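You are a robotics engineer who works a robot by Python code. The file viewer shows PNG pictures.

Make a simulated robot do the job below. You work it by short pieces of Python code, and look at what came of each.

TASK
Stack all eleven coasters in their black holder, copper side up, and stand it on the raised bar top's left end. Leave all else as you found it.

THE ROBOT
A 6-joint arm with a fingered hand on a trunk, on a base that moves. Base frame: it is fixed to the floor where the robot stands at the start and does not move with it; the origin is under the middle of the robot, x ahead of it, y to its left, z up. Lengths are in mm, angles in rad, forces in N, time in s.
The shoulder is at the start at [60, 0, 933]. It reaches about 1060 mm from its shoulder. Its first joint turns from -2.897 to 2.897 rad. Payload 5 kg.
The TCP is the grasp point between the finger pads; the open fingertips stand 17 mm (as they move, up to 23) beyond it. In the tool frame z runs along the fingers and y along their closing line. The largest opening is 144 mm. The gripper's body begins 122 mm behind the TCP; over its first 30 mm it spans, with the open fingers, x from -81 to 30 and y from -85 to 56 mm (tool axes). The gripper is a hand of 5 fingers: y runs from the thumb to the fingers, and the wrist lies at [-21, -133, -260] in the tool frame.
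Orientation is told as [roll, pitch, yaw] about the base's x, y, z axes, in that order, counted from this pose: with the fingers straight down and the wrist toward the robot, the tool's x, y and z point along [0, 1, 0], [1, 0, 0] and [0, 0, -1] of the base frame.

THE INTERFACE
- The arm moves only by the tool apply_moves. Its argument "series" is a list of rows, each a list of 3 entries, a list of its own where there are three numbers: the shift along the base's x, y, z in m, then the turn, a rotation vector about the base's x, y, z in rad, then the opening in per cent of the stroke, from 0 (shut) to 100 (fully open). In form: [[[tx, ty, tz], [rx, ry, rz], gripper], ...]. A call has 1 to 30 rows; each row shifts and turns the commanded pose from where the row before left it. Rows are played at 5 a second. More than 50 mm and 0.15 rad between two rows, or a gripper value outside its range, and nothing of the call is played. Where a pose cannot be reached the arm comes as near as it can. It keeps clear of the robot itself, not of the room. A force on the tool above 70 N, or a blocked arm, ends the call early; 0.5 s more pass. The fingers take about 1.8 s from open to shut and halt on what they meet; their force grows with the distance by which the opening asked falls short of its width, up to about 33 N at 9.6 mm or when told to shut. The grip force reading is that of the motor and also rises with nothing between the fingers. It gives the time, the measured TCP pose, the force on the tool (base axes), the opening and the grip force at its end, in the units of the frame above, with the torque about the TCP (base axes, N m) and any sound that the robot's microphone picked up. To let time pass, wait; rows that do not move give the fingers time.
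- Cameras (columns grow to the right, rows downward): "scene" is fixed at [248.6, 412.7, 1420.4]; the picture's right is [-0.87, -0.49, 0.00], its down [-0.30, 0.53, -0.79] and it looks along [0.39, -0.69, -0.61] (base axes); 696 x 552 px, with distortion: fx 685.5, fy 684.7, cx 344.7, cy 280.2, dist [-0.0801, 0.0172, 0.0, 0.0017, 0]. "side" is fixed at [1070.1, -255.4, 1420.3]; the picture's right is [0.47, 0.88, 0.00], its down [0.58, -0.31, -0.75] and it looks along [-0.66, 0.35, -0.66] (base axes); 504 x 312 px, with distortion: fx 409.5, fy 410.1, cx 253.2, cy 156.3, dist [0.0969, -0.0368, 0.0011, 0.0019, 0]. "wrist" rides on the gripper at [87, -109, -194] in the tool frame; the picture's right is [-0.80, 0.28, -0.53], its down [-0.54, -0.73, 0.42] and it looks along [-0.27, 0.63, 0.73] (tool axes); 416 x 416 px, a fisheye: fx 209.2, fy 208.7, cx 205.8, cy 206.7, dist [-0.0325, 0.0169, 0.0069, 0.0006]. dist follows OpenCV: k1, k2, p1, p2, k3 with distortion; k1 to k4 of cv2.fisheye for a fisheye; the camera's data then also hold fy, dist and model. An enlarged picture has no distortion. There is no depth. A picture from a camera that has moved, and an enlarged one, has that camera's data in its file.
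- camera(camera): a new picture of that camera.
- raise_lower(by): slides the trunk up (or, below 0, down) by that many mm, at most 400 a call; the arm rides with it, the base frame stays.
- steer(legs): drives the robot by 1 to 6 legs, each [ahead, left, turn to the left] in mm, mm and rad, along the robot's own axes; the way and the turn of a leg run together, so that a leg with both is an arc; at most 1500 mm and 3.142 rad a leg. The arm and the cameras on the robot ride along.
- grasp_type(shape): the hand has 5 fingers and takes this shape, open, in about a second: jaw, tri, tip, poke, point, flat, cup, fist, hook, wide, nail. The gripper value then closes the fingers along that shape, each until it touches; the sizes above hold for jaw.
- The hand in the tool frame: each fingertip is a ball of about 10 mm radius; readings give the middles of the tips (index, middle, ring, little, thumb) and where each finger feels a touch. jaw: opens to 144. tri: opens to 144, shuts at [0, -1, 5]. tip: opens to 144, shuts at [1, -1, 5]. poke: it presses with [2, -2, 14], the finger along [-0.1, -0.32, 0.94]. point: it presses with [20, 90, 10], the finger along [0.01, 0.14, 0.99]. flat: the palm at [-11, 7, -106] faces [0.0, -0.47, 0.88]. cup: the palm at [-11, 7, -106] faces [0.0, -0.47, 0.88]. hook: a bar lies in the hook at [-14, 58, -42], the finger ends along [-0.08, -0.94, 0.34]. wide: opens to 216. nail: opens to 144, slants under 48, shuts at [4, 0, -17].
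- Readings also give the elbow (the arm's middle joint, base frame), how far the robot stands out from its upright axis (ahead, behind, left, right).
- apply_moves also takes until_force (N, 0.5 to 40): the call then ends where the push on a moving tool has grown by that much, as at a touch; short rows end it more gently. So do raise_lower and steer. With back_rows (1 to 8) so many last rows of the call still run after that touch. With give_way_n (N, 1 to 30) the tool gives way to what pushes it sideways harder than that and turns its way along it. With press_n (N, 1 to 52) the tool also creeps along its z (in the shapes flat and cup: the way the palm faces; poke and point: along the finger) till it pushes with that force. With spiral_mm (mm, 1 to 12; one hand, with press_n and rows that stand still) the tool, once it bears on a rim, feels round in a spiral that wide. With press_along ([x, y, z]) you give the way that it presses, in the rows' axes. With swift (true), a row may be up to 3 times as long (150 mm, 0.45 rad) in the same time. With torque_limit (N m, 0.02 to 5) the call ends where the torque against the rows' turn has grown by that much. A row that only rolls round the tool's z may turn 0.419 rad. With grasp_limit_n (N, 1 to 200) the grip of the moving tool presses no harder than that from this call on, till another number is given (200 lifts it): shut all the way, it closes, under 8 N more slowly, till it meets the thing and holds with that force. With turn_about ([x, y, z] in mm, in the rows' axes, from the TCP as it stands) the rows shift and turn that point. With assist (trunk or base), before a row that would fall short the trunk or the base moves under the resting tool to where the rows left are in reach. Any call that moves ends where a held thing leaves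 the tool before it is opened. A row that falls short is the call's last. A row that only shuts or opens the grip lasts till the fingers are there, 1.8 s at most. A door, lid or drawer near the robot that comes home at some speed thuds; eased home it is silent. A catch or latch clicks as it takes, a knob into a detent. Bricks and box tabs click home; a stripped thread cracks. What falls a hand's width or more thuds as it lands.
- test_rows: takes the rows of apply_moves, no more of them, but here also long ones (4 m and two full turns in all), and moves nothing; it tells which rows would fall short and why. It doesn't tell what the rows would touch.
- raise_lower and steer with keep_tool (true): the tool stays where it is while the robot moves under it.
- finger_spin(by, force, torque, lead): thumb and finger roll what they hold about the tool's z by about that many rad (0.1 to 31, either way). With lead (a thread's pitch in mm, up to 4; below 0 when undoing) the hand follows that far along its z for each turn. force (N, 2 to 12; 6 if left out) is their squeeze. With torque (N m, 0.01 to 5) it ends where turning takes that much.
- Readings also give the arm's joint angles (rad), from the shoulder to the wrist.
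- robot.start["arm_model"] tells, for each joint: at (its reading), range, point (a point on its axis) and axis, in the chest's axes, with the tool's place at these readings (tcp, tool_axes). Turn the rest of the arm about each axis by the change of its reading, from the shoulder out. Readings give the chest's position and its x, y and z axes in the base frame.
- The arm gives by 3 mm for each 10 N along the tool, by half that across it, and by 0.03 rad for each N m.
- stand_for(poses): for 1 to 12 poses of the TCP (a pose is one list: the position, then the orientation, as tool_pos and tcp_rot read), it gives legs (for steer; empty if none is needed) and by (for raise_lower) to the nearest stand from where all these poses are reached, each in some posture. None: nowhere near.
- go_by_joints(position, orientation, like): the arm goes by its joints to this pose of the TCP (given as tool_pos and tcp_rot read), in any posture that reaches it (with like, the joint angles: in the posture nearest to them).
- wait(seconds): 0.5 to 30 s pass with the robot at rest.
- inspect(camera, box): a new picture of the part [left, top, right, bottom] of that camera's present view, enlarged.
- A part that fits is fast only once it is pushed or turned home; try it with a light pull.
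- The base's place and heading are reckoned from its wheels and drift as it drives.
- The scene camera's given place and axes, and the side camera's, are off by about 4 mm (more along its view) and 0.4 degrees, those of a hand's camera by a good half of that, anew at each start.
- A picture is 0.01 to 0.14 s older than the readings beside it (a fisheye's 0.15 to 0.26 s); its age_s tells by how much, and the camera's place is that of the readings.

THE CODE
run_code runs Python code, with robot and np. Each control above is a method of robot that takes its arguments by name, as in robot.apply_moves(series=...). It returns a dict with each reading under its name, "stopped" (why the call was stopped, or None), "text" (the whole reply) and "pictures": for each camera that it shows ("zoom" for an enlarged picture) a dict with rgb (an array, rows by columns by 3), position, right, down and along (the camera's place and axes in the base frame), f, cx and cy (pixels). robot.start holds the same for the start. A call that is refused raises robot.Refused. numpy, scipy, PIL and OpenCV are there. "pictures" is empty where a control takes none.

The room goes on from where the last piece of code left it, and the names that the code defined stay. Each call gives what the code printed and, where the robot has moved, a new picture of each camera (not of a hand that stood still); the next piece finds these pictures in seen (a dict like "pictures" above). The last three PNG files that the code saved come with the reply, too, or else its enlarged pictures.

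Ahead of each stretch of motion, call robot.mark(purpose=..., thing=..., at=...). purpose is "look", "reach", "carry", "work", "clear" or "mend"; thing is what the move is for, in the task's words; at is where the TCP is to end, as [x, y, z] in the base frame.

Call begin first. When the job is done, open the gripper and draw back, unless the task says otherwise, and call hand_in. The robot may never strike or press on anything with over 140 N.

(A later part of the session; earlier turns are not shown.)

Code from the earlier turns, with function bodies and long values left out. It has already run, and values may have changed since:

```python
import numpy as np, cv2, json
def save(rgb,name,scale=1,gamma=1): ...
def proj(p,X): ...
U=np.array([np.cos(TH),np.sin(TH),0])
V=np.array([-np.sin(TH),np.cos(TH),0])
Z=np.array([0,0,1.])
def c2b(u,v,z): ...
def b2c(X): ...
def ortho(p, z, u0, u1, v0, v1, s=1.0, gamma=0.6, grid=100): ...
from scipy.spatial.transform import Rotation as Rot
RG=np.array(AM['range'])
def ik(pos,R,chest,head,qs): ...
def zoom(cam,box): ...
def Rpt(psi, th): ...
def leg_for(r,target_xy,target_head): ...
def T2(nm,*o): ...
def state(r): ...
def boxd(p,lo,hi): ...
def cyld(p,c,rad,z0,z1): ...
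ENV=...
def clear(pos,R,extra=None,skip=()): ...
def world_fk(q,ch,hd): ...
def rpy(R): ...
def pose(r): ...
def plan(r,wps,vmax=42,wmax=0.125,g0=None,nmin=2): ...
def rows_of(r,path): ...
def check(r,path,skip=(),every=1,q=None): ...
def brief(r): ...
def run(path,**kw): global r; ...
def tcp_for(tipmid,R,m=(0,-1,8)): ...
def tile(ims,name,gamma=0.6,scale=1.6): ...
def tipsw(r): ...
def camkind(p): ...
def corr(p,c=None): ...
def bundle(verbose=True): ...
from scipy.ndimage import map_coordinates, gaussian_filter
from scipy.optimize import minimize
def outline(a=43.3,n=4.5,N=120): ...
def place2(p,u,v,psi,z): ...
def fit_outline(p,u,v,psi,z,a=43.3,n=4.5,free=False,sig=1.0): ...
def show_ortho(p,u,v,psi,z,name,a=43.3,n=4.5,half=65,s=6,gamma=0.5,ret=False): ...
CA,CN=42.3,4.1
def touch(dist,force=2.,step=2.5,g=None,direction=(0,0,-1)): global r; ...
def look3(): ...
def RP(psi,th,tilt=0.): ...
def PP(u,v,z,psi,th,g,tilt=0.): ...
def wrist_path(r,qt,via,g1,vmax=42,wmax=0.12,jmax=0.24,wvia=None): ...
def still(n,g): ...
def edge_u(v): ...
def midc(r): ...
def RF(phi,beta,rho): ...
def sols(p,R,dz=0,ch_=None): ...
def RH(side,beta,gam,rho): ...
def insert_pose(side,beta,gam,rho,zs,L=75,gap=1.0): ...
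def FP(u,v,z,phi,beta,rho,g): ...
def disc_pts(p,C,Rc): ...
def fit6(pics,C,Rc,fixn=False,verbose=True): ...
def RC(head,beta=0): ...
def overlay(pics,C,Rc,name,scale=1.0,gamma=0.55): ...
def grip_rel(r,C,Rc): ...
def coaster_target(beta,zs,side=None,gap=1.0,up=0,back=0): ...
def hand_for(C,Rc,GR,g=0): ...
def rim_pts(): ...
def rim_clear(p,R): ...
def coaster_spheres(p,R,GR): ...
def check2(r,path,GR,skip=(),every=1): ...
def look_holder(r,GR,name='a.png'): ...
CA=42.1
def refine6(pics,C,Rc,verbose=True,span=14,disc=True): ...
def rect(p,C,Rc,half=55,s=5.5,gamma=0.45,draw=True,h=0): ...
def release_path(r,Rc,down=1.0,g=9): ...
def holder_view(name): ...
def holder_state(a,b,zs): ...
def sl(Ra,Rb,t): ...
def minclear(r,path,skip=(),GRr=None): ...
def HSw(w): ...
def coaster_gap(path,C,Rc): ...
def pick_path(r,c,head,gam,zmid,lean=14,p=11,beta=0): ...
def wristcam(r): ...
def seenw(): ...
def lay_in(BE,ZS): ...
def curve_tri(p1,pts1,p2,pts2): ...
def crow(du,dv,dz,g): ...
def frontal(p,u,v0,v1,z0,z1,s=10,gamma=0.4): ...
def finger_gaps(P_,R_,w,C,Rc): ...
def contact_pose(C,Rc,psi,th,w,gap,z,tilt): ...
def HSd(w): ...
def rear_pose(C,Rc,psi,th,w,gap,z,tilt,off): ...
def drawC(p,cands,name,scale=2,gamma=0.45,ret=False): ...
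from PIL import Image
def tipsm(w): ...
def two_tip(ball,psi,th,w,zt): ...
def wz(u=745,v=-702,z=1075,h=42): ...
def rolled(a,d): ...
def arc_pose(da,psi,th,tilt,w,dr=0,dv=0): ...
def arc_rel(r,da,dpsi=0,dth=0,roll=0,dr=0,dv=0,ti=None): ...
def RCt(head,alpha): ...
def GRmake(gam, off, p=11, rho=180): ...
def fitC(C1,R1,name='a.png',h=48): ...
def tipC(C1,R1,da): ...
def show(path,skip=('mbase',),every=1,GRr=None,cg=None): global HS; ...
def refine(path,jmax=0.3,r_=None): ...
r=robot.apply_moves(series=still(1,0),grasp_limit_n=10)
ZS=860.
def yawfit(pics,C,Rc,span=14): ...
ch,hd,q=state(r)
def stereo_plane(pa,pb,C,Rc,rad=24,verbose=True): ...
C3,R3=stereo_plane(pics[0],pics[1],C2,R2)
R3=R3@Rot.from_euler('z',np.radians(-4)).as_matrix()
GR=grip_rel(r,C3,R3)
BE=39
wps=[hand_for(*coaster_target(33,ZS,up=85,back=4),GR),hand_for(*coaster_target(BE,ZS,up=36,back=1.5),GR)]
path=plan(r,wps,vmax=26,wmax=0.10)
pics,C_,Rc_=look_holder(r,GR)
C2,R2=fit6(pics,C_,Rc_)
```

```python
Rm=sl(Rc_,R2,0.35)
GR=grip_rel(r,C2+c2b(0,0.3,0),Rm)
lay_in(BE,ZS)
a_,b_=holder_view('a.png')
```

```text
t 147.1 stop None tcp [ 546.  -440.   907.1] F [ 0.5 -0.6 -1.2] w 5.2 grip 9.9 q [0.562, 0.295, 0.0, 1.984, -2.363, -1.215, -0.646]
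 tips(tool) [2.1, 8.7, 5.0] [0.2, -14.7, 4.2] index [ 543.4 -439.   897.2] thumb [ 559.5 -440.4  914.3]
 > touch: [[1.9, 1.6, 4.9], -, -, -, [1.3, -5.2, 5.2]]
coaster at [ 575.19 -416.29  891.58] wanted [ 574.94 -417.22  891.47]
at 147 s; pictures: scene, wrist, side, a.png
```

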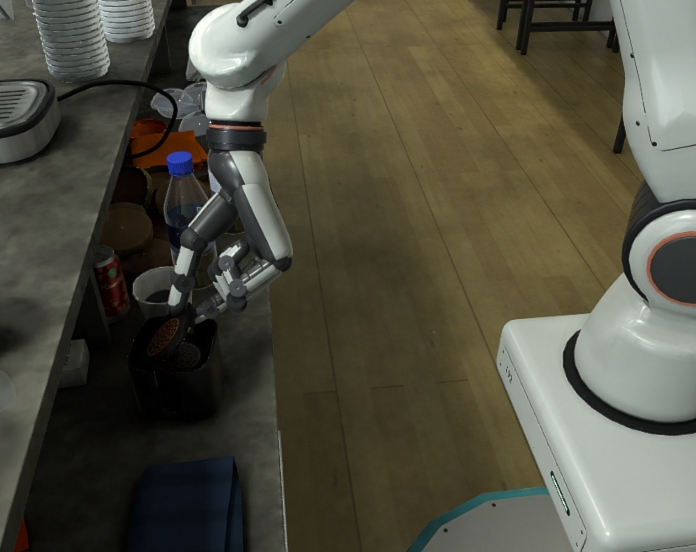

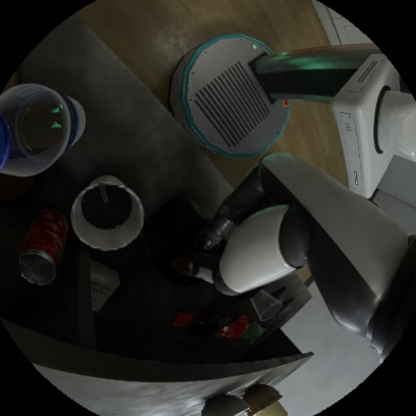

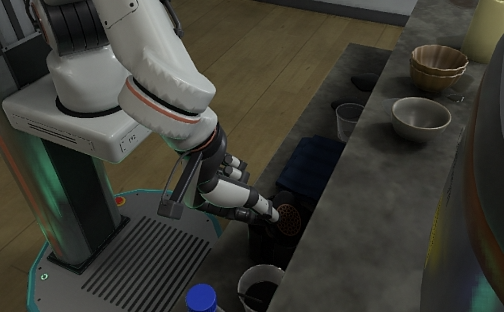

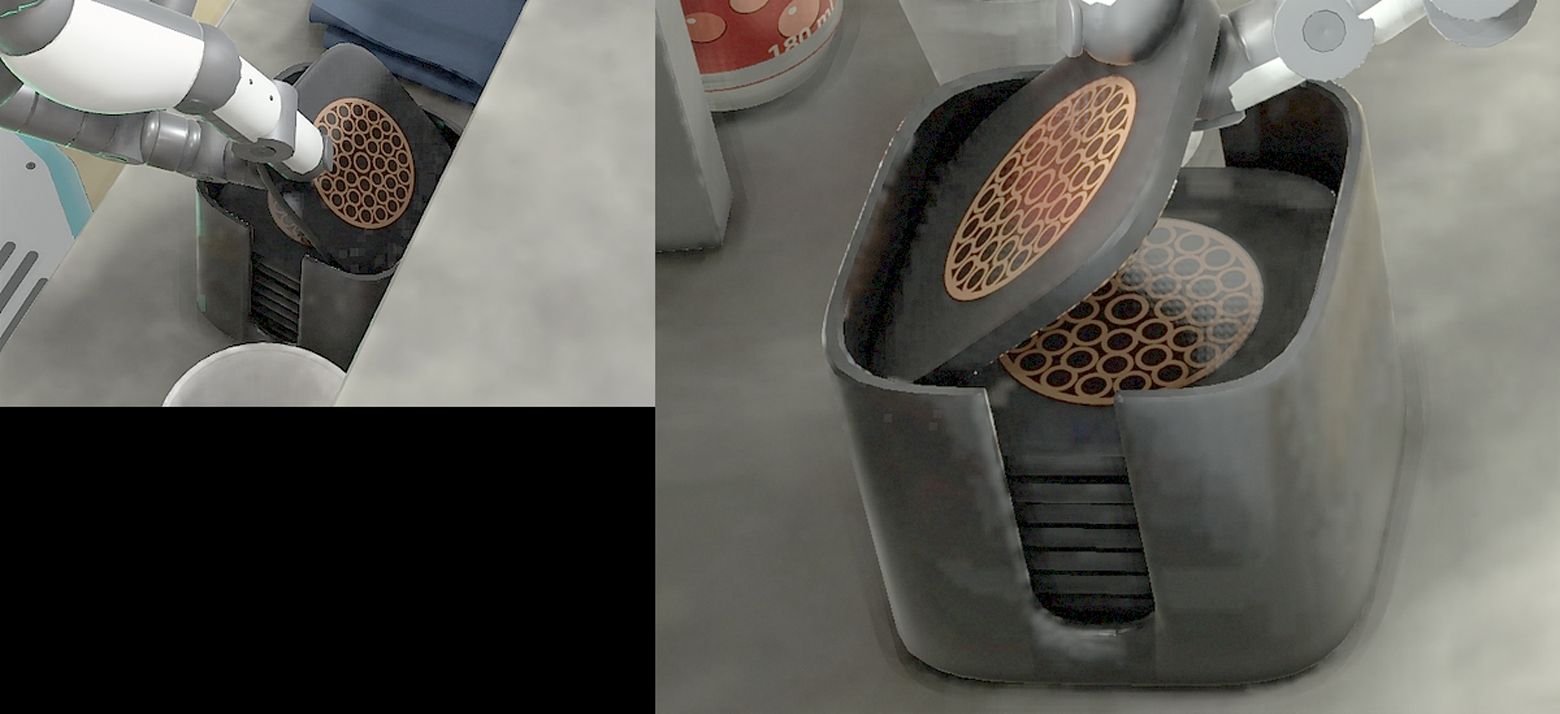

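```python
p,R=pose(r);path=release_path(r,R@GR[1])
robot.mark(purpose='clear',thing='coaster from the drip tray',at=path[-1][0].tolist())
run(path)
a_,b_=holder_view('a.png');holder_state(a_,b_,866.7)
```

```text
t 149.0 stop None tcp [ 519.3 -436.6  926.7] F [-1.5 -0.3 -0.1] w 13.2 grip 0.2 q [0.583, 0.204, 0.0, 2.049, -2.363, -1.25, -0.637]
 tips(tool) [0.6, 16.0, 6.0] [-0.3, -17.3, 3.8] index [ 511.9 -432.9  911.7] thumb [ 534.3 -437.   936.1]
fit [ 565.1 -413.3  866.5] heading -9.3 nose down 0.5 left up -0.1 n 180 med res 0.2
at 149 s; pictures: scene, wrist, side, a.png
```

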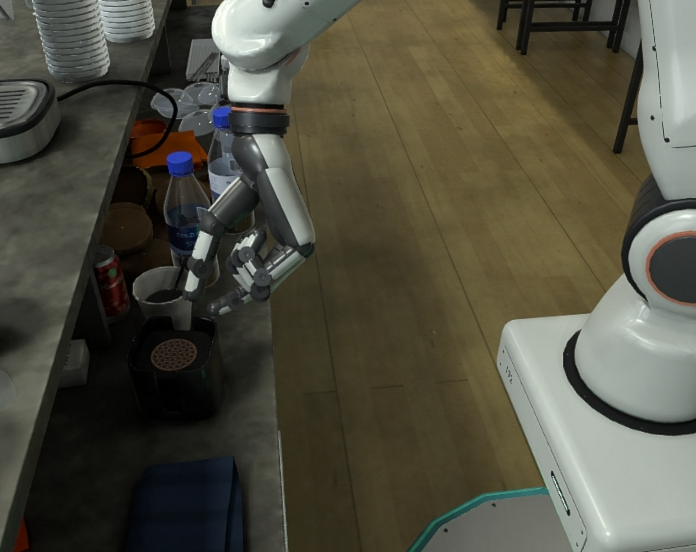

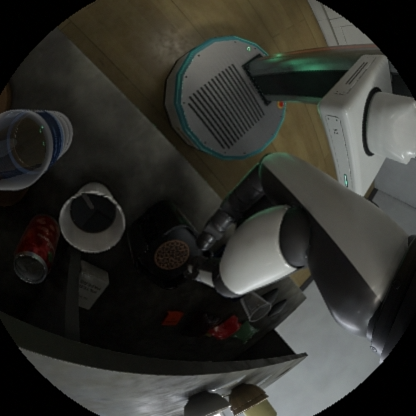

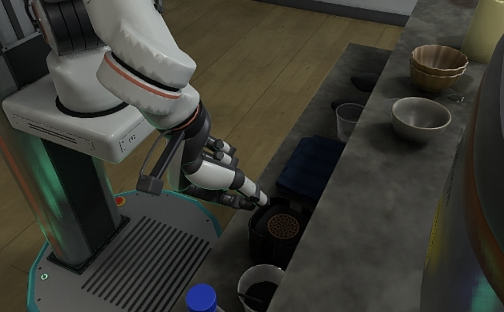

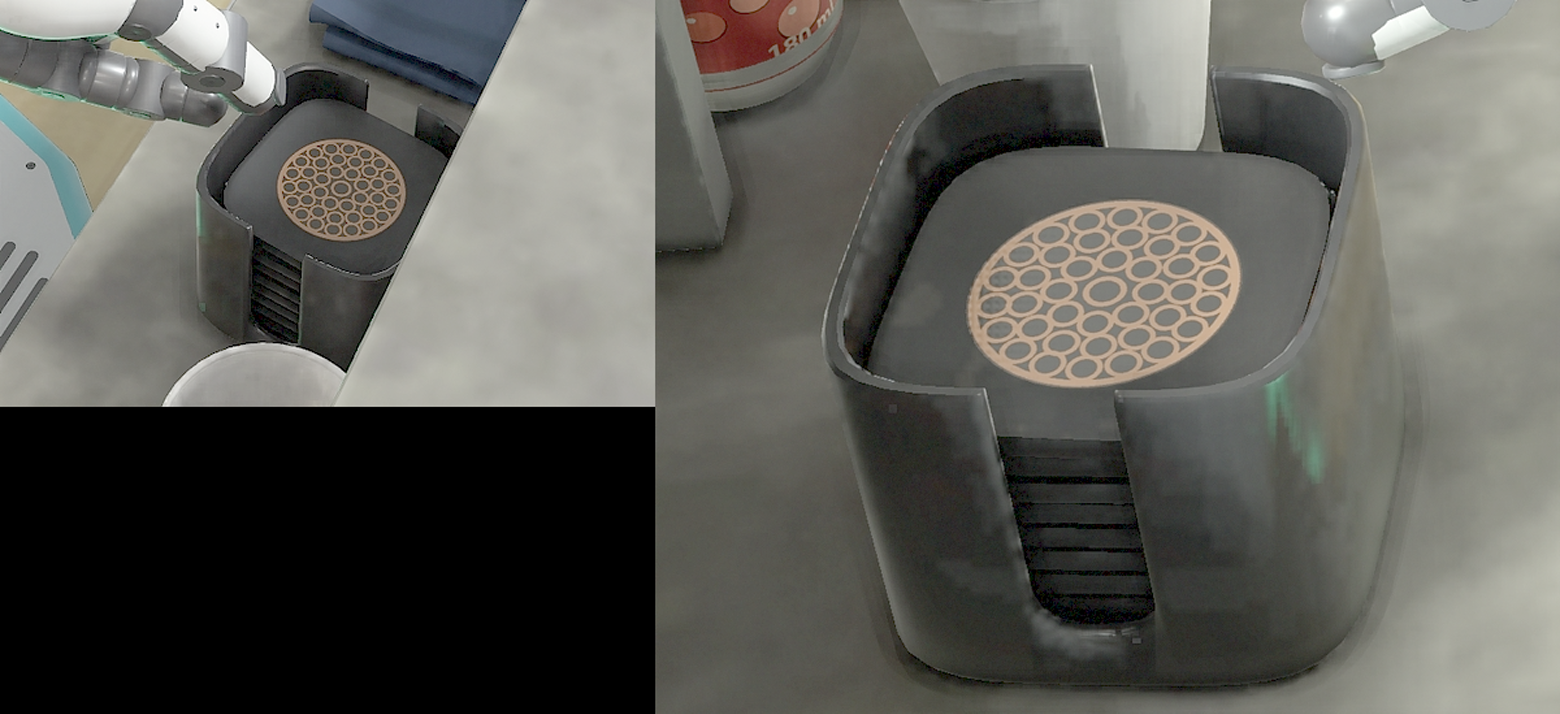

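```python
ZS=866.5;ch,hd,q=state(r);print(b2c(ch),RG.T)
def marg(q):
    idx=[0,1,3,4,5,6];return float(np.minimum(q[idx]-RG[idx,0],RG[idx,1]-q[idx]).min())
def best_sol(p,R,ch_,sign=1):
    out=[]
    for qs in([0,0.3,0,1.8,0,1.2*sign,-1.5],[-0.5,0.5,0,2,-1.6*sign,1.3*sign,1.5*sign],[-0.5,0.5,0,2.2,-2.2*sign,1.0*sign,0.2-3*(sign<0)],[0.7,0.3,0,2.2,0.8,1.0*sign,-2.2]):
        qq,e=ik(p,R,ch_,hd,qs)
        if e<0.5 and qq[5]*sign>0: out.append(qq)
    return max(out,key=marg) if out else None
def fq(qq): return 'none' if qq is None else ' '.join('%5.2f'%x for x in qq[[0,1,3,4,5,6]])+'  m%.2f'%marg(qq)
keys={}
keys['dragD0']=PP(553,70,811,54,66,0)[:2];keys['dragD1']=PP(466,60,811,75,66,0)[:2]
keys['dragE0']=PP(562,212,811,42.5,66,0)[:2];keys['dragE0b']=PP(562,212,811,132.5,66,0)[:2];keys['dragE1']=PP(466,150,811,75,66,0)[:2]
for phi in(-20,0,20): keys['pickD%d'%phi]=FP(434,60,804,phi,3,180,0)[:2]
for phi in(-20,0,20): keys['pickE%d'%phi]=FP(434,170,804,phi,3,180,0)[:2]
for gam in(-20,0,20,35): keys['ins%d'%gam]=hand_for(*coaster_target(38,ZS),GRmake(gam,0,rho=0))[:2]
keys['hold']=(c2b(563,-416,858),RF(-7.25,83,0))
for phi in(0,30): keys['bar%d'%phi]=(c2b(730,360,1080),RF(phi,83,0))
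for st in((0,-285,1083),(0,-100,1083),(-60,-60,1083),(-40,-80,1000)):
    print(st)
    for k,(p_,R_) in keys.items(): print('  %-9s'%k,fq(best_sol(p_,R_,c2b(*st))))
```

```text
[  -1.07 -283.37 1083.6 ] [[-2.86 -1.47  0.    0.03 -2.86 -2.86 -3.  ]
 [ 2.86  2.06  0.    2.57  2.86  2.86  3.  ]]
(0, -285, 1083)
  dragD0    -1.03  0.76  2.04 -2.38  1.26  1.16  m0.48
  dragD1    -1.08  0.64  2.43 -2.86  1.39  1.38  m0.00
  dragE0    -1.16  1.07  1.35 -1.92  1.36  0.67  m0.94
  dragE0b   none
  dragE1    -1.19  0.70  2.20 -2.65  1.26  1.29  m0.21
  pickD-20  -1.27  0.76  1.96 -1.51  1.12 -0.82  m0.60
  pickD0    -1.26  0.66  2.24 -1.92  0.96 -0.57  m0.32
  pickD20   -1.14  0.59  2.47 -2.54  0.95 -0.34  m0.10
  pickE-20  -1.32  0.94  1.58 -1.40  1.27 -1.07  m0.98
  pickE0    -1.33  0.79  1.91 -1.69  0.99 -0.85  m0.65
  pickE20   -1.25  0.68  2.18 -2.21  0.84 -0.56  m0.39
  ins-20    none
  ins0      none
  ins20     none
  ins35     none
  hold       0.38  0.19  2.37  2.29  0.28 -2.63  m0.19
  bar0      none
  bar30     none
(0, -100, 1083)
  dragD0    none
  dragD1    none
  dragE0    -1.01  0.79  1.98 -2.21  1.31  1.08  m0.59
  dragE0b   none
  dragE1    none
  pickD-20  -1.09  0.58  2.47 -1.90  1.01 -0.38  m0.09
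  pickD0    none
  pickD20   none
  pickE-20  -1.21  0.68  2.19 -1.63  1.06 -0.64  m0.38
  pickE0    -1.18  0.59  2.44 -2.12  0.98 -0.39  m0.12
  pickE20   none
  ins-20    none
  ins0      none
  ins20     none
  ins35      1.11  0.85  1.84  1.07  1.93 -2.96  m0.04
  hold       0.76  0.40  2.06  1.40  0.49 -2.13  m0.51
  bar0      -0.71  0.70  0.99 -0.90  1.08  0.66  m0.95
  bar30     -0.58  0.61  1.12 -0.27  0.75 -0.09  m1.08
(-60, -60, 1083)
  dragD0    none
  dragD1    none
  dragE0    -0.85  0.79  1.97 -2.33  1.24  1.12  m0.53
  dragE0b   none
  dragE1    none
  pickD-20  -0.85  0.59  2.47 -2.13  0.99 -0.37  m0.10
  pickD0    none
  pickD20   none
  pickE-20  -1.03  0.66  2.22 -1.80  1.00 -0.61  m0.35
  pickE0    -0.95  0.59  2.46 -2.37  0.96 -0.36  m0.11
  pickE20   none
  ins-20    none
  ins0      none
  ins20      1.03  0.79  1.87  1.43  1.68 -2.99  m0.01
  ins35      1.05  0.95  1.61  1.16  1.86 -2.80  m0.20
  hold       0.74  0.55  1.81  1.20  0.49 -1.89  m0.75
  bar0      -0.61  0.80  0.82 -0.82  1.08  0.51  m0.79
  bar30     -0.48  0.73  0.93 -0.18  0.83 -0.27  m0.89
(-40, -80, 1000)
  dragD0    -0.59  0.36  2.48 -2.84  1.15  1.33  m0.02
  dragD1    none
  dragE0    -0.91  0.59  2.02 -2.18  1.21  0.96  m0.55
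  dragE0b   none
  dragE1    none
  pickD-20  -0.94  0.29  2.53 -1.82  0.97 -0.68  m0.04
  pickD0    none
  pickD20   none
  pickE-20  -1.10  0.44  2.25 -1.60  1.06 -0.87  m0.31
  pickE0    -1.04  0.30  2.51 -2.03  0.87 -0.65  m0.06
  pickE20   none
  ins-20    none
  ins0      none
  ins20      1.04  0.56  2.01  1.41  1.64 -2.88  m0.12
  ins35      1.06  0.72  1.77  1.15  1.86 -2.73  m0.27
  hold       0.73  0.35  1.88  0.92  0.54 -1.61  m0.69
  bar0      -0.65  0.86  0.51 -0.87  1.37  0.32  m0.47
  bar30     -0.52  0.74  0.71 -0.30  1.08 -0.28  m0.68
at 149 s; pictures: none, as the robot has not moved
```

```python
import time
def all_sols(p,R,ch_):
    out=[];Rz=Rot.from_euler('z',hd).as_matrix();wv=Rz.T@(p+R@np.array([-21,-133,-260.])-ch_);j1=-np.arctan2(wv[1],wv[0])
    for s6,j5,j7 in((1,0,-1.5),(1,2,-2),(1,-2,1),(-1,1,-2),(-1,-2,-0.5),(-1,2.2,0.8)):
        qq,e=ik(p,R,ch_,hd,[j1,0.5,0,2,j5,1.2*s6,j7])
        if e<0.5 and not any(np.allclose(qq,b_,atol=0.03) for b_ in out): out.append(qq)
    return out
for phi in(-20,0,20,40): keys['pickDlow%d'%phi]=FP(434,60,804,phi,8,0,0)[:2]
for gam in(-20,0,20,35): keys['insT%d'%gam]=hand_for(*coaster_target(38,ZS),GRmake(gam,0,rho=180))[:2]
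t0=time.time()
for st in((0,-285,1083),(-120,-200,1083),(-120,-200,980),(-120,-100,1030)):
    print(st)
    for k,(p_,R_) in keys.items(): print('  %-11s'%k,' | '.join(fq(x) for x in sorted(all_sols(p_,R_,c2b(*st)),key=lambda x:x[5])))
print(time.time()-t0)
```

```text
(0, -285, 1083)
  dragD0      -1.03  0.76  2.04  1.46 -1.26 -1.28  m0.53 | -1.03  0.76  2.04 -2.38  1.26  1.16  m0.48
  dragD1      -1.08  0.64  2.43  1.07 -1.39 -0.96  m0.14 | -1.08  0.64  2.43 -2.86  1.39  1.38  m0.00
  dragE0      -1.16  1.07  1.35  1.99 -1.36 -1.70  m0.87 | -1.16  1.07  1.35 -1.92  1.36  0.67  m0.94
  dragE0b     -0.52  0.81  1.92 -0.75 -1.19 -0.60  m0.65 | -0.52  0.81  1.92  1.74  1.19  1.89  m0.65
  dragE1      -1.19  0.70  2.20  1.19 -1.26 -1.15  m0.37 | -1.19  0.70  2.20 -2.65  1.26  1.29  m0.21
  pickD-20    -1.27  0.76  1.96  2.24 -1.12  2.94  m0.07 | -1.27  0.76  1.96 -1.51  1.12 -0.82  m0.60
  pickD0      -1.26  0.66  2.24 -1.92  0.96 -0.57  m0.32
  pickD20     -1.14  0.59  2.47  1.11 -0.95 -2.98  m0.03 | -1.14  0.59  2.47 -2.54  0.95 -0.34  m0.10
  pickE-20    -1.32  0.94  1.58  2.45 -1.27  2.77  m0.23 | -1.32  0.94  1.58 -1.40  1.27 -1.07  m0.98
  pickE0      -1.33  0.79  1.91  1.98 -0.99  2.82  m0.18 | -1.33  0.79  1.91 -1.69  0.99 -0.85  m0.65
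  pickE20     -1.25  0.68  2.18 -2.21  0.84 -0.56  m0.39
  ins-20      
  ins0        
  ins20        0.79  0.55  2.51 -0.35 -1.87  0.87  m0.05
  ins35        0.88  0.67  2.32 -0.58 -1.94  1.13  m0.24
  hold         0.38  0.19  2.37 -0.70 -0.28  0.65  m0.19 |  0.38  0.19  2.37  2.29  0.28 -2.63  m0.19
  bar0        
  bar30       
  pickDlow-20 
  pickDlow0   
  pickDlow20  
  pickDlow40  
  insT-20      0.02  0.11  2.25  2.83 -0.76  0.94  m0.04 |  0.02  0.11  2.25 -0.71  0.76 -2.59  m0.32
  insT0       
  insT20       0.48  0.12  2.21 -2.41 -0.88 -0.72  m0.35 |  0.48  0.12  2.21  0.27  0.88  1.95  m0.35
  insT35       0.60  0.25  2.08 -2.22 -1.16 -0.97  m0.48 |  0.60  0.25  2.08  0.29  1.16  1.54  m0.48
(-120, -200, 1083)
  dragD0      -0.71  0.78  2.00  1.08 -1.13 -1.27  m0.56 | -0.71  0.78  2.00 -2.68  1.13  1.26  m0.19
  dragD1      -0.62  0.65  2.39  0.58 -1.34 -0.96  m0.18
  dragE0      -0.93  1.04  1.42  1.72 -1.18 -1.71  m1.02 | -0.93  1.04  1.42 -2.06  1.18  0.79  m0.80
  dragE0b     -0.28  0.93  1.64 -1.05 -1.26 -0.36  m0.92 | -0.28  0.93  1.64  1.39  1.26  2.08  m0.92
  dragE1      -0.81  0.70  2.22  0.76 -1.21 -1.07  m0.35
  pickD-20    -0.95  0.73  2.04  1.89 -0.97  2.91  m0.09 | -0.95  0.73  2.04 -1.77  0.97 -0.75  m0.52
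  pickD0      -0.87  0.64  2.29 -2.34  0.87 -0.47  m0.27
  pickD20     -0.66  0.59  2.45  0.58 -0.90 -2.95  m0.05
  pickE-20    -1.07  0.87  1.72  2.17 -1.07  2.72  m0.28 | -1.07  0.87  1.72 -1.56  1.07 -1.00  m0.84
  pickE0      -1.02  0.74  2.02  1.60 -0.85  2.87  m0.13 | -1.02  0.74  2.02 -1.99  0.85 -0.72  m0.55
  pickE20     -0.88  0.66  2.23 -2.65  0.77 -0.41  m0.21
  ins-20       0.32  0.58  2.35  0.58 -1.63  0.26  m0.22
  ins0         0.57  0.58  2.29  0.01 -1.56  0.58  m0.28
  ins20        0.74  0.70  2.09 -0.42 -1.63  0.97  m0.47
  ins35        0.80  0.83  1.88 -0.61 -1.77  1.30  m0.68 |  0.80  0.83  1.88  1.44  1.77 -2.94  m0.06
  hold         0.45  0.49  1.91 -1.49 -0.25  1.39  m0.65 |  0.45  0.49  1.91  1.52  0.25 -1.88  m0.65
  bar0        
  bar30       
  pickDlow-20 
  pickDlow0   
  pickDlow20  
  pickDlow40  
  insT-20      0.18  0.41  1.83 -0.63  0.81 -2.86  m0.14
  insT0        0.36  0.37  1.84 -2.85 -0.78 -0.09  m0.02 |  0.36  0.37  1.84 -0.11  0.78  2.65  m0.35
  insT20       0.52  0.46  1.72 -2.42 -1.05 -0.62  m0.45 |  0.52  0.46  1.72  0.16  1.05  1.96  m0.84
  insT35       0.60  0.60  1.55 -2.21 -1.35 -0.80  m0.65 |  0.60  0.60  1.55  0.17  1.35  1.58  m1.02
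(-120, -200, 980)
  dragD0      -0.71  0.52  2.07  1.14 -0.98 -1.49  m0.49 | -0.71  0.52  2.07 -2.52  0.98  1.13  m0.34
  dragD1      -0.62  0.30  2.47  0.52 -1.03 -1.13  m0.10
  dragE0      -0.93  0.83  1.49  1.80 -1.16 -1.88  m1.06 | -0.93  0.83  1.49 -1.97  1.16  0.64  m0.89
  dragE0b     -0.28  0.72  1.71 -1.14 -1.23 -0.20  m0.86 | -0.28  0.72  1.71  1.32  1.23  2.26  m0.74
  dragE1      -0.81  0.40  2.29  0.76 -0.97 -1.27  m0.27
  pickD-20    -0.95  0.48  2.10  2.07 -1.01  2.66  m0.34 | -0.95  0.48  2.10 -1.61  1.01 -1.02  m0.46
  pickD0      -0.87  0.33  2.36  1.50 -0.76  2.75  m0.21 | -0.86  0.33  2.36 -2.04  0.76 -0.78  m0.21
  pickD20     -0.66  0.23  2.52 -2.79  0.59 -0.39  m0.04
  pickE-20    -1.07  0.65  1.78  2.30 -1.14  2.56  m0.44 | -1.07  0.65  1.78 -1.47  1.14 -1.20  m0.79
  pickE0      -1.02  0.49  2.08  1.81 -0.83  2.57  m0.43 | -1.02  0.49  2.08 -1.76  0.83 -1.01  m0.49
  pickE20     -0.88  0.37  2.29  1.10 -0.59  2.78  m0.22 | -0.88  0.37  2.29 -2.35  0.59 -0.66  m0.27
  ins-20       0.32  0.26  2.40  0.46 -1.30  0.10  m0.16
  ins0         0.57  0.28  2.34 -0.14 -1.28  0.59  m0.23
  ins20        0.74  0.43  2.15 -0.53 -1.47  1.08  m0.42 |  0.74  0.43  2.15  1.76  1.47 -2.91  m0.10
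  ins35        0.80  0.59  1.95 -0.67 -1.67  1.42  m0.61 |  0.80  0.59  1.95  1.46  1.67 -2.74  m0.26
  hold         0.45  0.32  1.86 -2.25 -0.35  2.22  m0.61 |  0.45  0.32  1.86  0.71  0.35 -1.10  m0.70
  bar0        
  bar30       
  pickDlow-20 -0.98  1.07  1.98  2.57 -2.84  1.19  m0.02
  pickDlow0   
  pickDlow20  
  pickDlow40  
  insT-20     
  insT0        0.36  0.25  1.74 -2.79 -1.05  0.02  m0.08 |  0.36  0.25  1.74 -0.21  1.05  2.60  m0.41
  insT20       0.52  0.35  1.62 -2.39 -1.29 -0.44  m0.47 |  0.52  0.35  1.62  0.03  1.29  1.98  m0.95
  insT35       0.60  0.49  1.46 -2.17 -1.57 -0.61  m0.70 |  0.60  0.49  1.46  0.05  1.57  1.61  m1.11
(-120, -100, 1030)
  dragD0      -0.52  0.56  2.23  0.85 -1.09 -1.21  m0.34
  dragD1      
  dragE0      -0.82  0.77  1.77  1.55 -1.13 -1.60  m0.80 | -0.82  0.77  1.77 -2.21  1.13  0.93  m0.66
  dragE0b     -0.10  0.78  1.76 -1.18 -1.38 -0.28  m0.81 | -0.10  0.78  1.76  1.18  1.38  2.09  m0.81
  dragE1      -0.59  0.46  2.46  0.52 -1.20 -1.02  m0.11
  pickD-20    -0.80  0.48  2.32  1.70 -0.91  2.94  m0.07 | -0.80  0.48  2.32 -1.93  0.91 -0.68  m0.25
  pickD0      -0.65  0.39  2.54 -2.56  0.82 -0.42  m0.03
  pickD20     
  pickE-20    -0.96  0.61  2.05  2.00 -0.99  2.77  m0.23 | -0.96  0.61  2.05 -1.67  0.99 -0.90  m0.51
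  pickE0      -0.88  0.49  2.31  1.40 -0.81  2.93  m0.07 | -0.88  0.49  2.31 -2.17  0.81 -0.63  m0.25
  pickE20     
  ins-20       0.56  0.47  2.26  0.23 -1.39  0.25  m0.31
  ins0         0.76  0.52  2.14 -0.30 -1.38  0.69  m0.43
  ins20        0.88  0.68  1.89 -0.64 -1.55  1.17  m0.67 |  0.88  0.68  1.89  1.59  1.55 -2.88  m0.12
  ins35        0.92  0.84  1.65 -0.75 -1.74  1.52  m0.91 |  0.92  0.84  1.65  1.32  1.74 -2.69  m0.31
  hold         0.61  0.51  1.71 -2.00 -0.44  1.90  m0.85 |  0.61  0.51  1.71  0.91  0.44 -1.46  m0.85
  bar0        
  bar30       
  pickDlow-20 
  pickDlow0   
  pickDlow20  
  pickDlow40  
  insT-20     
  insT0        0.53  0.41  1.64 -2.74 -0.99 -0.21  m0.12 |  0.53  0.41  1.64 -0.13  0.99  2.41  m0.59
  insT20       0.66  0.55  1.46 -2.38 -1.32 -0.58  m0.49 |  0.66  0.55  1.46  0.03  1.32  1.82  m1.11
  insT35       0.73  0.72  1.22 -2.16 -1.65 -0.67  m0.71 |  0.73  0.72  1.22 -0.01  1.65  1.47  m1.19
49.86341714859009
at 149 s; pictures: none, as the robot has not moved
```

```python
def one(p,R,ch_,qs):
    qq,e=ik(p,R,ch_,hd,qs);return fq(qq)+' e%.1f'%e
for zt in(1083,1178):
    ch_=c2b(-1,-284,zt);print(zt)
    print(' dragD0',one(*PP(553,70,811,54,66,0)[:2],ch_,[-1,.7,0,2,1.4,-1.2,-1.3]))
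    print(' dragD1',one(*PP(470,85,811,54,66,0)[:2],ch_,[-1,.7,0,2,1.4,-1.2,-1.3]))
    print(' dragE0',one(*PP(562,212,811,42.5,66,0)[:2],ch_,[-1,.7,0,2,1.4,-1.2,-1.3]))
    print(' dragE1',one(*PP(470,170,811,50,66,0)[:2],ch_,[-1,.7,0,2,1.4,-1.2,-1.3]))
    for v_ in(85,170):
      for phi in(0,10,20,30):
        for be in(0,):
            print(' pick',v_,phi,be,one(*FP(434,v_,804,phi,be,180,0)[:2],ch_,[-1,.7,0,2.2,1.2,-1.,-2.8]))
    for gam in(15,25,35,45):
        for be in(30,40):
            print(' ins',gam,be,one(*hand_for(*coaster_target(be,ZS),GRmake(gam,-24,p=14,rho=0))[:2],ch_,[.8,.6,0,2.3,-.5,-1.9,1]))
```

```text
1083
 dragD0 -1.03  0.76  2.04  1.45 -1.25 -1.28  m0.52 e0.0
 dragD1 -1.22  0.74  2.11  1.65 -1.34 -1.23  m0.46 e0.0
 dragE0 -1.16  1.07  1.35  1.99 -1.36 -1.70  m0.88 e0.0
 dragE1 -1.28  0.87  1.78  1.87 -1.36 -1.44  m0.78 e0.0
 pick 85 0 0 -1.30  0.74  2.21  1.65 -1.08 -3.00  m0.00 e17.6
 pick 85 10 0 -1.25  0.69  2.31  1.43 -1.03 -3.00  m0.00 e6.7
 pick 85 20 0 -1.19  0.64  2.41  1.17 -1.01 -2.96  m0.04 e0.0
 pick 85 30 0 -1.08  0.63  2.49  0.85 -1.06 -2.87  m0.07 e0.0
 pick 170 0 0 -1.35  0.84  2.02  1.68 -1.11 -3.00  m0.00 e38.2
 pick 170 10 0 -1.31  0.79  2.12  1.46 -1.05 -3.00  m0.00 e26.7
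 pick 170 20 0 -1.26  0.74  2.21  1.23 -0.99 -3.00  m0.00 e15.4
 pick 170 30 0 -1.18  0.69  2.29  0.98 -0.95 -3.00  m0.00 e4.9
 ins 15 30  0.83  0.71  2.48 -0.17 -2.15  0.84  m0.09 e0.0
 ins 15 40  0.80  0.50  2.52 -0.34 -1.76  0.80  m0.04 e0.0
 ins 25 30  0.90  0.76  2.36 -0.38 -2.13  0.97  m0.21 e0.0
 ins 25 40  0.88  0.57  2.41 -0.53 -1.80  0.98  m0.16 e0.0
 ins 35 30  0.93  0.82  2.22 -0.51 -2.16  1.14  m0.34 e0.0
 ins 35 40  0.91  0.67  2.27 -0.66 -1.88  1.17  m0.29 e0.0
 ins 45 30  0.94  0.90  2.07 -0.59 -2.23  1.34  m0.49 e0.0
 ins 45 40  0.93  0.77  2.13 -0.73 -1.99  1.37  m0.44 e0.0
1178
 dragD0 -1.03  1.02  1.91  1.42 -1.33 -1.13  m0.65 e0.0
 dragD1 -1.22  1.00  1.98  1.62 -1.39 -1.07  m0.59 e0.0
 dragE0 -1.16  1.28  1.21  1.95 -1.36 -1.62  m0.78 e0.0
 dragE1 -1.28  1.10  1.66  1.83 -1.37 -1.32  m0.91 e0.0
 pick 85 0 0 -1.29  0.99  2.03  1.66 -1.05 -3.00  m0.00 e0.5
 pick 85 10 0 -1.25  0.97  2.15  1.39 -1.07 -2.87  m0.13 e0.0
 pick 85 20 0 -1.19  0.96  2.26  1.11 -1.14 -2.76  m0.24 e0.0
 pick 85 30 0 -1.08  0.96  2.34  0.85 -1.24 -2.70  m0.23 e0.0
 pick 170 0 0 -1.34  1.07  1.85  1.68 -1.08 -3.00  m0.00 e23.8
 pick 170 10 0 -1.31  1.02  1.95  1.48 -1.03 -3.00  m0.00 e11.0
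 pick 170 20 0 -1.26  0.99  2.05  1.26 -1.01 -2.99  m0.01 e0.0
 pick 170 30 0 -1.19  0.97  2.14  0.97 -1.05 -2.88  m0.12 e0.0
 ins 15 30  0.83  1.04  2.30 -0.09 -2.31  0.81  m0.26 e0.0
 ins 15 40  0.80  0.84  2.39 -0.25 -1.94  0.73  m0.17 e0.0
 ins 25 30  0.90  1.06  2.19 -0.34 -2.22  0.91  m0.38 e0.0
 ins 25 40  0.88  0.89  2.28 -0.47 -1.92  0.88  m0.29 e0.0
 ins 35 30  0.93  1.11  2.06 -0.50 -2.21  1.06  m0.51 e0.0
 ins 35 40  0.91  0.95  2.14 -0.62 -1.95  1.06  m0.43 e0.0
 ins 45 30  0.94  1.17  1.91 -0.59 -2.26  1.26  m0.60 e0.0
 ins 45 40  0.93  1.04  1.99 -0.72 -2.02  1.27  m0.58 e0.0
at 149 s; pictures: none, as the robot has not moved
```

```python
a=zoom('side',[300,25,420,145]);save(a['rgb'],'a.png',2,0.45)
im=ortho(corr(a),807,430,660,-100,300,s=2.5,gamma=0.45,grid=50)
print(type(im),getattr(im,'shape',None))
Image.fromarray(im).save('b.png')
w=robot.camera(camera='wrist')['pictures']['wrist']
c=zoom('scene',[200,380,400,552]);save(c['rgb'],'c.png',1.2,0.55)
```

```text
<class 'numpy.ndarray'> (575, 1000, 3)
at 149 s; pictures: a.png, b.png, c.png
```

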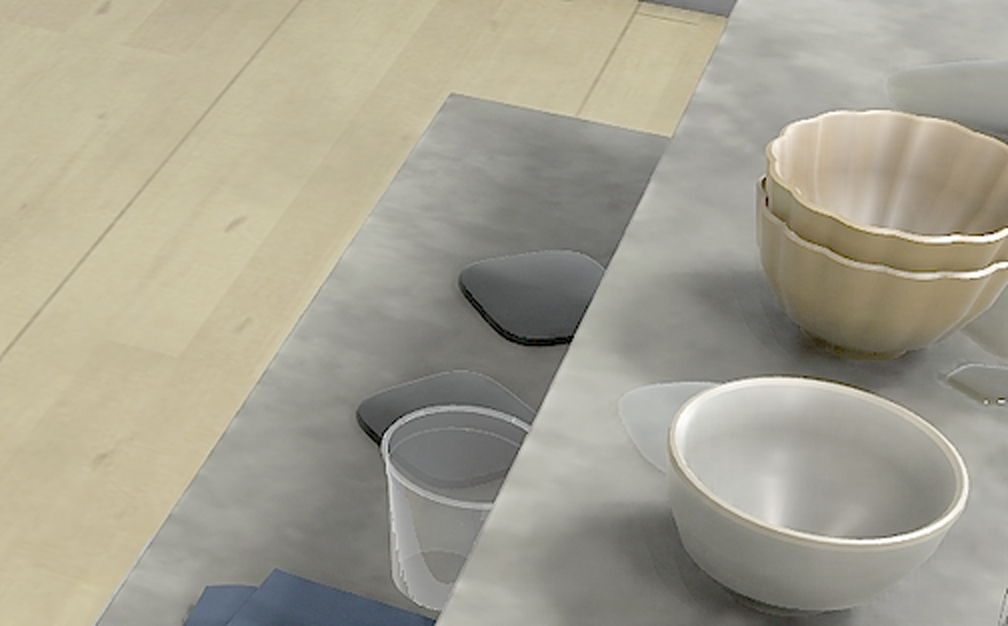

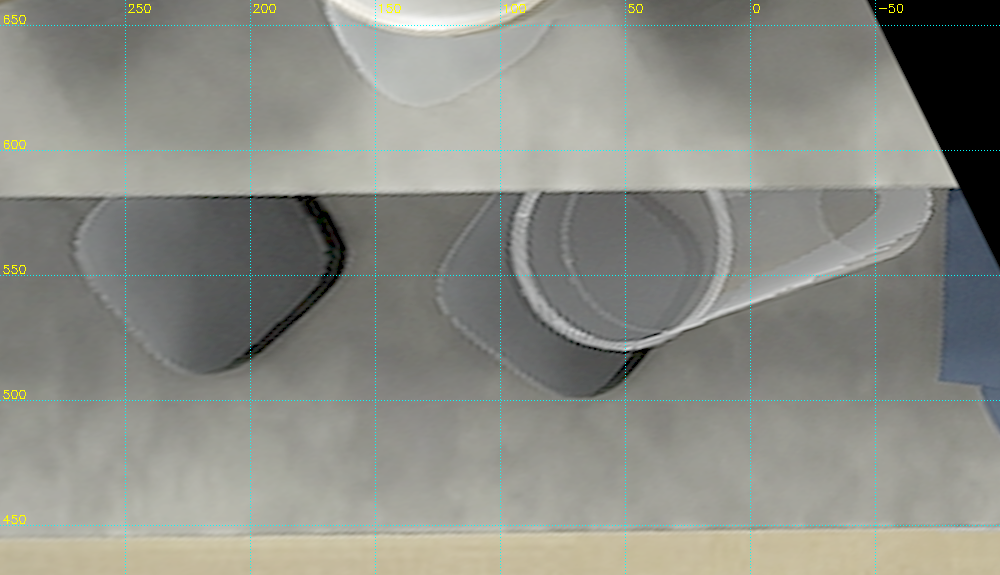

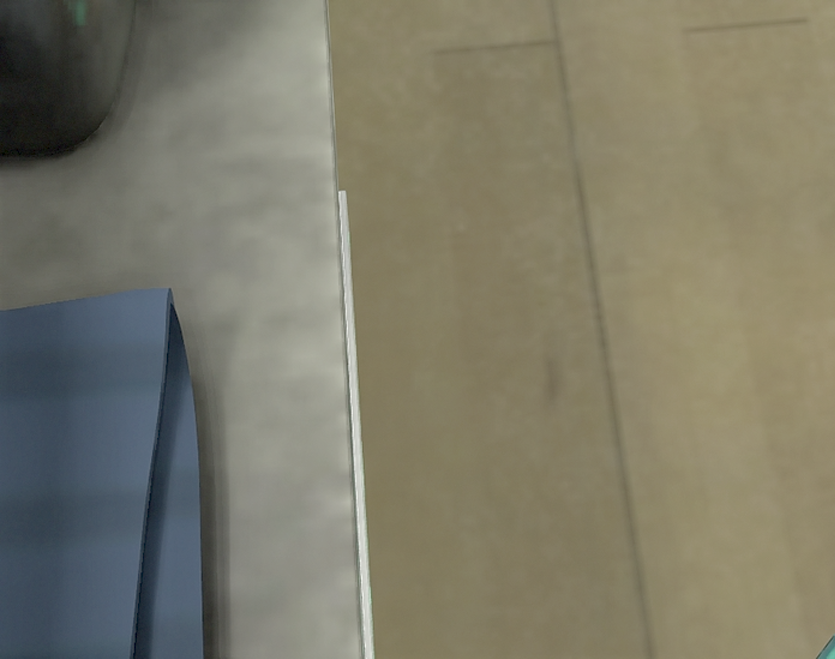

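```python
import copy
def fake_raise(r,dz):
    r2={k:v for k,v in r.items()};r2['tool_pos']=(np.array(r['tool_pos'])+[0,0,dz]).tolist();r2['chest position']=(np.array(r['chest position'])+[0,0,dz]).tolist();return r2
ENV['ccup']=('c',(578,-45),42,800,875)
r_real=r;r=fake_raise(r_real,95)
Dp=(551,74,-39)
wps=[FP(540,-330,1010,12,30,165,20),FP(555,-170,975,-8,24,138,40),FP(545,-10,925,-28,24,115,60),PP(548,66,872,52,66,66,8)]
path=refine(plan(r,wps,vmax=44,wmax=0.13),0.28);show(path,skip=())
r=r_real
```

```text
0 [ 523. -416. 1020.] 11 [ 0.54  0.14  2.14 -2.36 -1.11 -0.67] dq 0.14 e 0.0 [('bar', (83, 1)), ('holder', (114, 0)), ('cup', (161, 0))] 
1 [ 529. -378. 1017.] 15 [ 0.43  0.04  2.29 -2.36 -0.87 -0.69] dq 0.24 e 0.0 [('bar', (76, 1)), ('holder', (109, 0)), ('bowl', (142, 1))] 
2 [ 535. -335. 1013.] 19 [ 0.3  -0.02  2.41 -2.31 -0.65 -0.7 ] dq 0.22 e 0.0 [('bar', (69, 1)), ('holder', (105, 0)), ('bowl', (120, 1))] 
3 [ 540. -294. 1007.] 24 [ 0.2  -0.03  2.47 -2.16 -0.54 -0.73] dq 0.15 e 0.0 [('bar', (63, 1)), ('bowl', (107, 1)), ('holder', (116, 0))] 
4 [ 544. -264. 1001.] 28 [ 0.11 -0.02  2.5  -1.96 -0.46 -0.79] dq 0.2 e 0.0 [('bar', (59, 1)), ('bowl', (103, 1)), ('holder', (132, 2))] 
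5 [ 547. -240.  995.] 31 [ 0.04 -0.    2.53 -1.72 -0.4  -0.88] dq 0.24 e 0.0 [('bar', (57, 1)), ('bowl', (103, 1)), ('towel', (134, 0))] 
6 [ 548. -229.  992.] 32 [ 0.    0.01  2.54 -1.57 -0.37 -0.94] dq 0.15 e 0.0 [('bar', (57, 1)), ('bowl', (105, 1)), ('towel', (131, 0))] 
7 [ 549. -217.  990.] 34 [-0.04  0.02  2.54 -1.41 -0.35 -1.03] dq 0.17 e 0.0 [('bar', (56, 1)), ('bowl', (107, 1)), ('towel', (128, 0))] 
8 [ 549. -205.  986.] 36 [-0.08  0.03  2.55 -1.21 -0.33 -1.13] dq 0.2 e 0.0 [('bar', (56, 1)), ('bowl', (110, 1)), ('ccup', (123, 0))] 
9 [ 550. -193.  983.] 37 [-0.13  0.05  2.56 -1.   -0.33 -1.25] dq 0.21 e 0.0 [('bar', (56, 1)), ('ccup', (110, 0)), ('bowl', (114, 1))] 
10 [ 550. -178.  979.] 39 [-0.19  0.07  2.56 -0.74 -0.33 -1.4 ] dq 0.26 e 0.0 [('bar', (57, 1)), ('ccup', (96, 0)), ('towel', (117, 0))] 
11 [ 550. -163.  975.] 41 [-0.25  0.09  2.56 -0.49 -0.35 -1.54] dq 0.25 e 0.0 [('bar', (58, 1)), ('ccup', (82, 0)), ('towel', (113, 0))] 
12 [ 550. -146.  971.] 43 [-0.31  0.12  2.56 -0.23 -0.38 -1.66] dq 0.26 e 0.0 [('bar', (61, 1)), ('ccup', (68, 0)), ('towel', (109, 0))] 
13 [ 549. -130.  967.] 45 [-0.38  0.15  2.55 -0.01 -0.42 -1.75] dq 0.22 e 0.0 [('ccup', (58, 0)), ('bar', (63, 1)), ('towel', (105, 0))] 
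14 [ 548. -113.  962.] 47 [-0.45  0.19  2.53  0.19 -0.47 -1.8 ] dq 0.2 e 0.0 [('ccup', (51, 0)), ('bar', (67, 1)), ('towel', (101, 0))] 
15 [547. -95. 958.] 49 [-0.52  0.22  2.52  0.36 -0.52 -1.83] dq 0.17 e 0.0 [('ccup', (46, 0)), ('bar', (71, 1)), ('towel', (97, 0))] 
16 [545. -79. 953.] 51 [-0.58  0.26  2.49  0.51 -0.58 -1.83] dq 0.15 e 0.0 [('ccup', (42, 0)), ('bar', (76, 1)), ('towel', (96, 0))] 
17 [544. -62. 947.] 53 [-0.65  0.31  2.47  0.64 -0.64 -1.82] dq 0.13 e 0.0 [('ccup', (38, 0)), ('bar', (81, 1)), ('towel', (98, 0))] 
18 [542. -30. 936.] 57 [-0.76  0.4   2.39  0.87 -0.75 -1.77] dq 0.23 e 0.0 [('ccup', (33, 0)), ('bar', (90, 13)), ('counter', (102, 0))] 
19 [541.  -1. 924.] 60 [-0.85  0.5   2.31  1.07 -0.87 -1.7 ] dq 0.19 e 0.0 [('ccup', (45, 0)), ('bar', (86, 13)), ('counter', (92, 0))] 
20 [542.  25. 909.] 62 [-0.93  0.6   2.21  1.24 -0.97 -1.62] dq 0.17 e 0.0 [('ccup', (41, 1)), ('counter', (81, 0)), ('bar', (83, 13))] 
21 [543.  47. 893.] 64 [-0.99  0.71  2.1   1.39 -1.07 -1.55] dq 0.15 e 0.0 [('ccup', (33, 1)), ('counter', (69, 0)), ('bar', (81, 13))] 
22 [544.  63. 880.] 65 [-1.02  0.79  2.    1.51 -1.15 -1.49] dq 0.12 e 0.0 [('ccup', (37, 1)), ('counter', (58, 0)), ('bar', (82, 13))] 
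23 [545.  70. 874.] 66 [-1.04  0.83  1.95  1.56 -1.18 -1.47] dq 0.05 e 0.0 [('ccup', (41, 1)), ('counter', (54, 0)), ('bar', (83, 13))]
at 149 s; pictures: none, as the robot has not moved
```

```python
r=fake_raise(r_real,95)
wps=[FP(560,-335,1000,12,27,165,20),FP(582,-190,962,-6,20,140,40),FP(560,-25,930,-26,22,118,60),PP(548,66,874,52,66,66,12)]
path=refine(plan(r,wps,vmax=46,wmax=0.13),0.33);show(path,skip=(),every=2)
r=r_real
```

```text
0 [ 526. -420. 1019.] 11 [ 0.55  0.16  2.13 -2.36 -1.12 -0.68] dq 0.13 e 0.0 [('bar', (79, 1)), ('holder', (113, 0)), ('cup', (156, 0))] 
2 [ 552. -351. 1005.] 18 [ 0.34  0.05  2.37 -2.23 -0.64 -0.84] dq 0.24 e 0.0 [('bar', (53, 1)), ('holder', (95, 0)), ('bowl', (111, 1))] 
4 [ 568. -279.  988.] 28 [ 0.16  0.08  2.47 -1.68 -0.45 -1.16] dq 0.3 e 0.0 [('bar', (37, 1)), ('bowl', (80, 1)), ('holder', (109, 29))] 
6 [ 575. -232.  974.] 34 [ 0.02  0.14  2.51 -1.06 -0.42 -1.44] dq 0.32 e 0.0 [('bar', (31, 1)), ('bowl', (80, 1)), ('towel', (112, 0))] 
8 [ 577. -207.  968.] 38 [-0.07  0.17  2.52 -0.72 -0.44 -1.58] dq 0.17 e 0.0 [('bar', (31, 1)), ('bowl', (88, 1)), ('ccup', (102, 9))] 
10 [ 577. -176.  961.] 42 [-0.19  0.21  2.52 -0.35 -0.48 -1.7 ] dq 0.18 e 0.0 [('bar', (33, 1)), ('ccup', (76, 9)), ('towel', (98, 0))] 
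12 [ 574. -141.  955.] 46 [-0.33  0.25  2.51 -0.   -0.54 -1.79] dq 0.17 e 0.0 [('bar', (41, 1)), ('ccup', (47, 0)), ('towel', (92, 0))] 
14 [563. -70. 943.] 54 [-0.6   0.35  2.44  0.59 -0.69 -1.81] dq 0.28 e 0.0 [('ccup', (32, 0)), ('bar', (63, 1)), ('towel', (90, 0))] 
16 [554.  -6. 925.] 61 [-0.83  0.51  2.29  1.05 -0.87 -1.75] dq 0.22 e 0.0 [('ccup', (40, 0)), ('bar', (76, 13)), ('counter', (92, 0))] 
18 [548.  45. 896.] 64 [-0.98  0.7   2.08  1.42 -1.04 -1.65] dq 0.18 e 0.0 [('ccup', (33, 1)), ('counter', (69, 0)), ('bar', (76, 13))] 
20 [545.  70. 876.] 66 [-1.03  0.82  1.93  1.61 -1.13 -1.6 ] dq 0.06 e 0.0 [('ccup', (42, 1)), ('counter', (52, 0)), ('bar', (81, 13))]
at 149 s; pictures: none, as the robot has not moved
```

```python
robot.mark(purpose='reach',thing='coaster on the counter, black side up',at=wps[-1][0].tolist())
r=robot.raise_lower(by=95);brief(r)
path=refine(plan(r,wps,vmax=46,wmax=0.13),0.33)
tr=robot.test_rows(series=rows_of(r,path))['text'];print(tr[:200])
if tr.startswith('every row'):
    run(path,grasp_limit_n=10)
    b=wz(551,74,807,60);save(b['rgb'],'a.png',2.2,0.45);print(b2c(b['position']))
```

```text
t 150.7 stop None tcp [ 520.6 -436.9 1022. ] F [ 0.4 -0.3  0.8] w 14.2 grip 0.0 q [0.583, 0.204, 0.0, 2.047, -2.361, -1.253, -0.635]
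 tips(tool) [0.6, 16.0, 6.0] [-0.3, -17.4, 3.7] index [ 513.2 -433.3 1007.1] thumb [ 535.6 -437.4 1031.6]
every row is in reach
fingertips at the last pose, as now bent (base frame): [[403.0, 392.0, 870.0], [341.0, 382.0, 915.0], [340.0, 382.0, 942.0], [338.0, 385.0, 960.0], [401.0, 359.0, 879.0]]
t 155.9 stop None tcp [543.6  69.3 876.7] F [ 0.  -0.5  0.6] w 93.0 grip 0.0 q [-1.037, 0.813, 0.0, 1.943, 1.602, -1.134, -1.593]
 tips(tool) [0.3, 56.6, 5.2] [0.1, -59.4, 4.1] index [580.9 109.8 862.6] thumb [510.6  20.9 887.3]
[310.52 114.76 897.3 ]
at 156 s; pictures: scene, wrist, side, a.png
```

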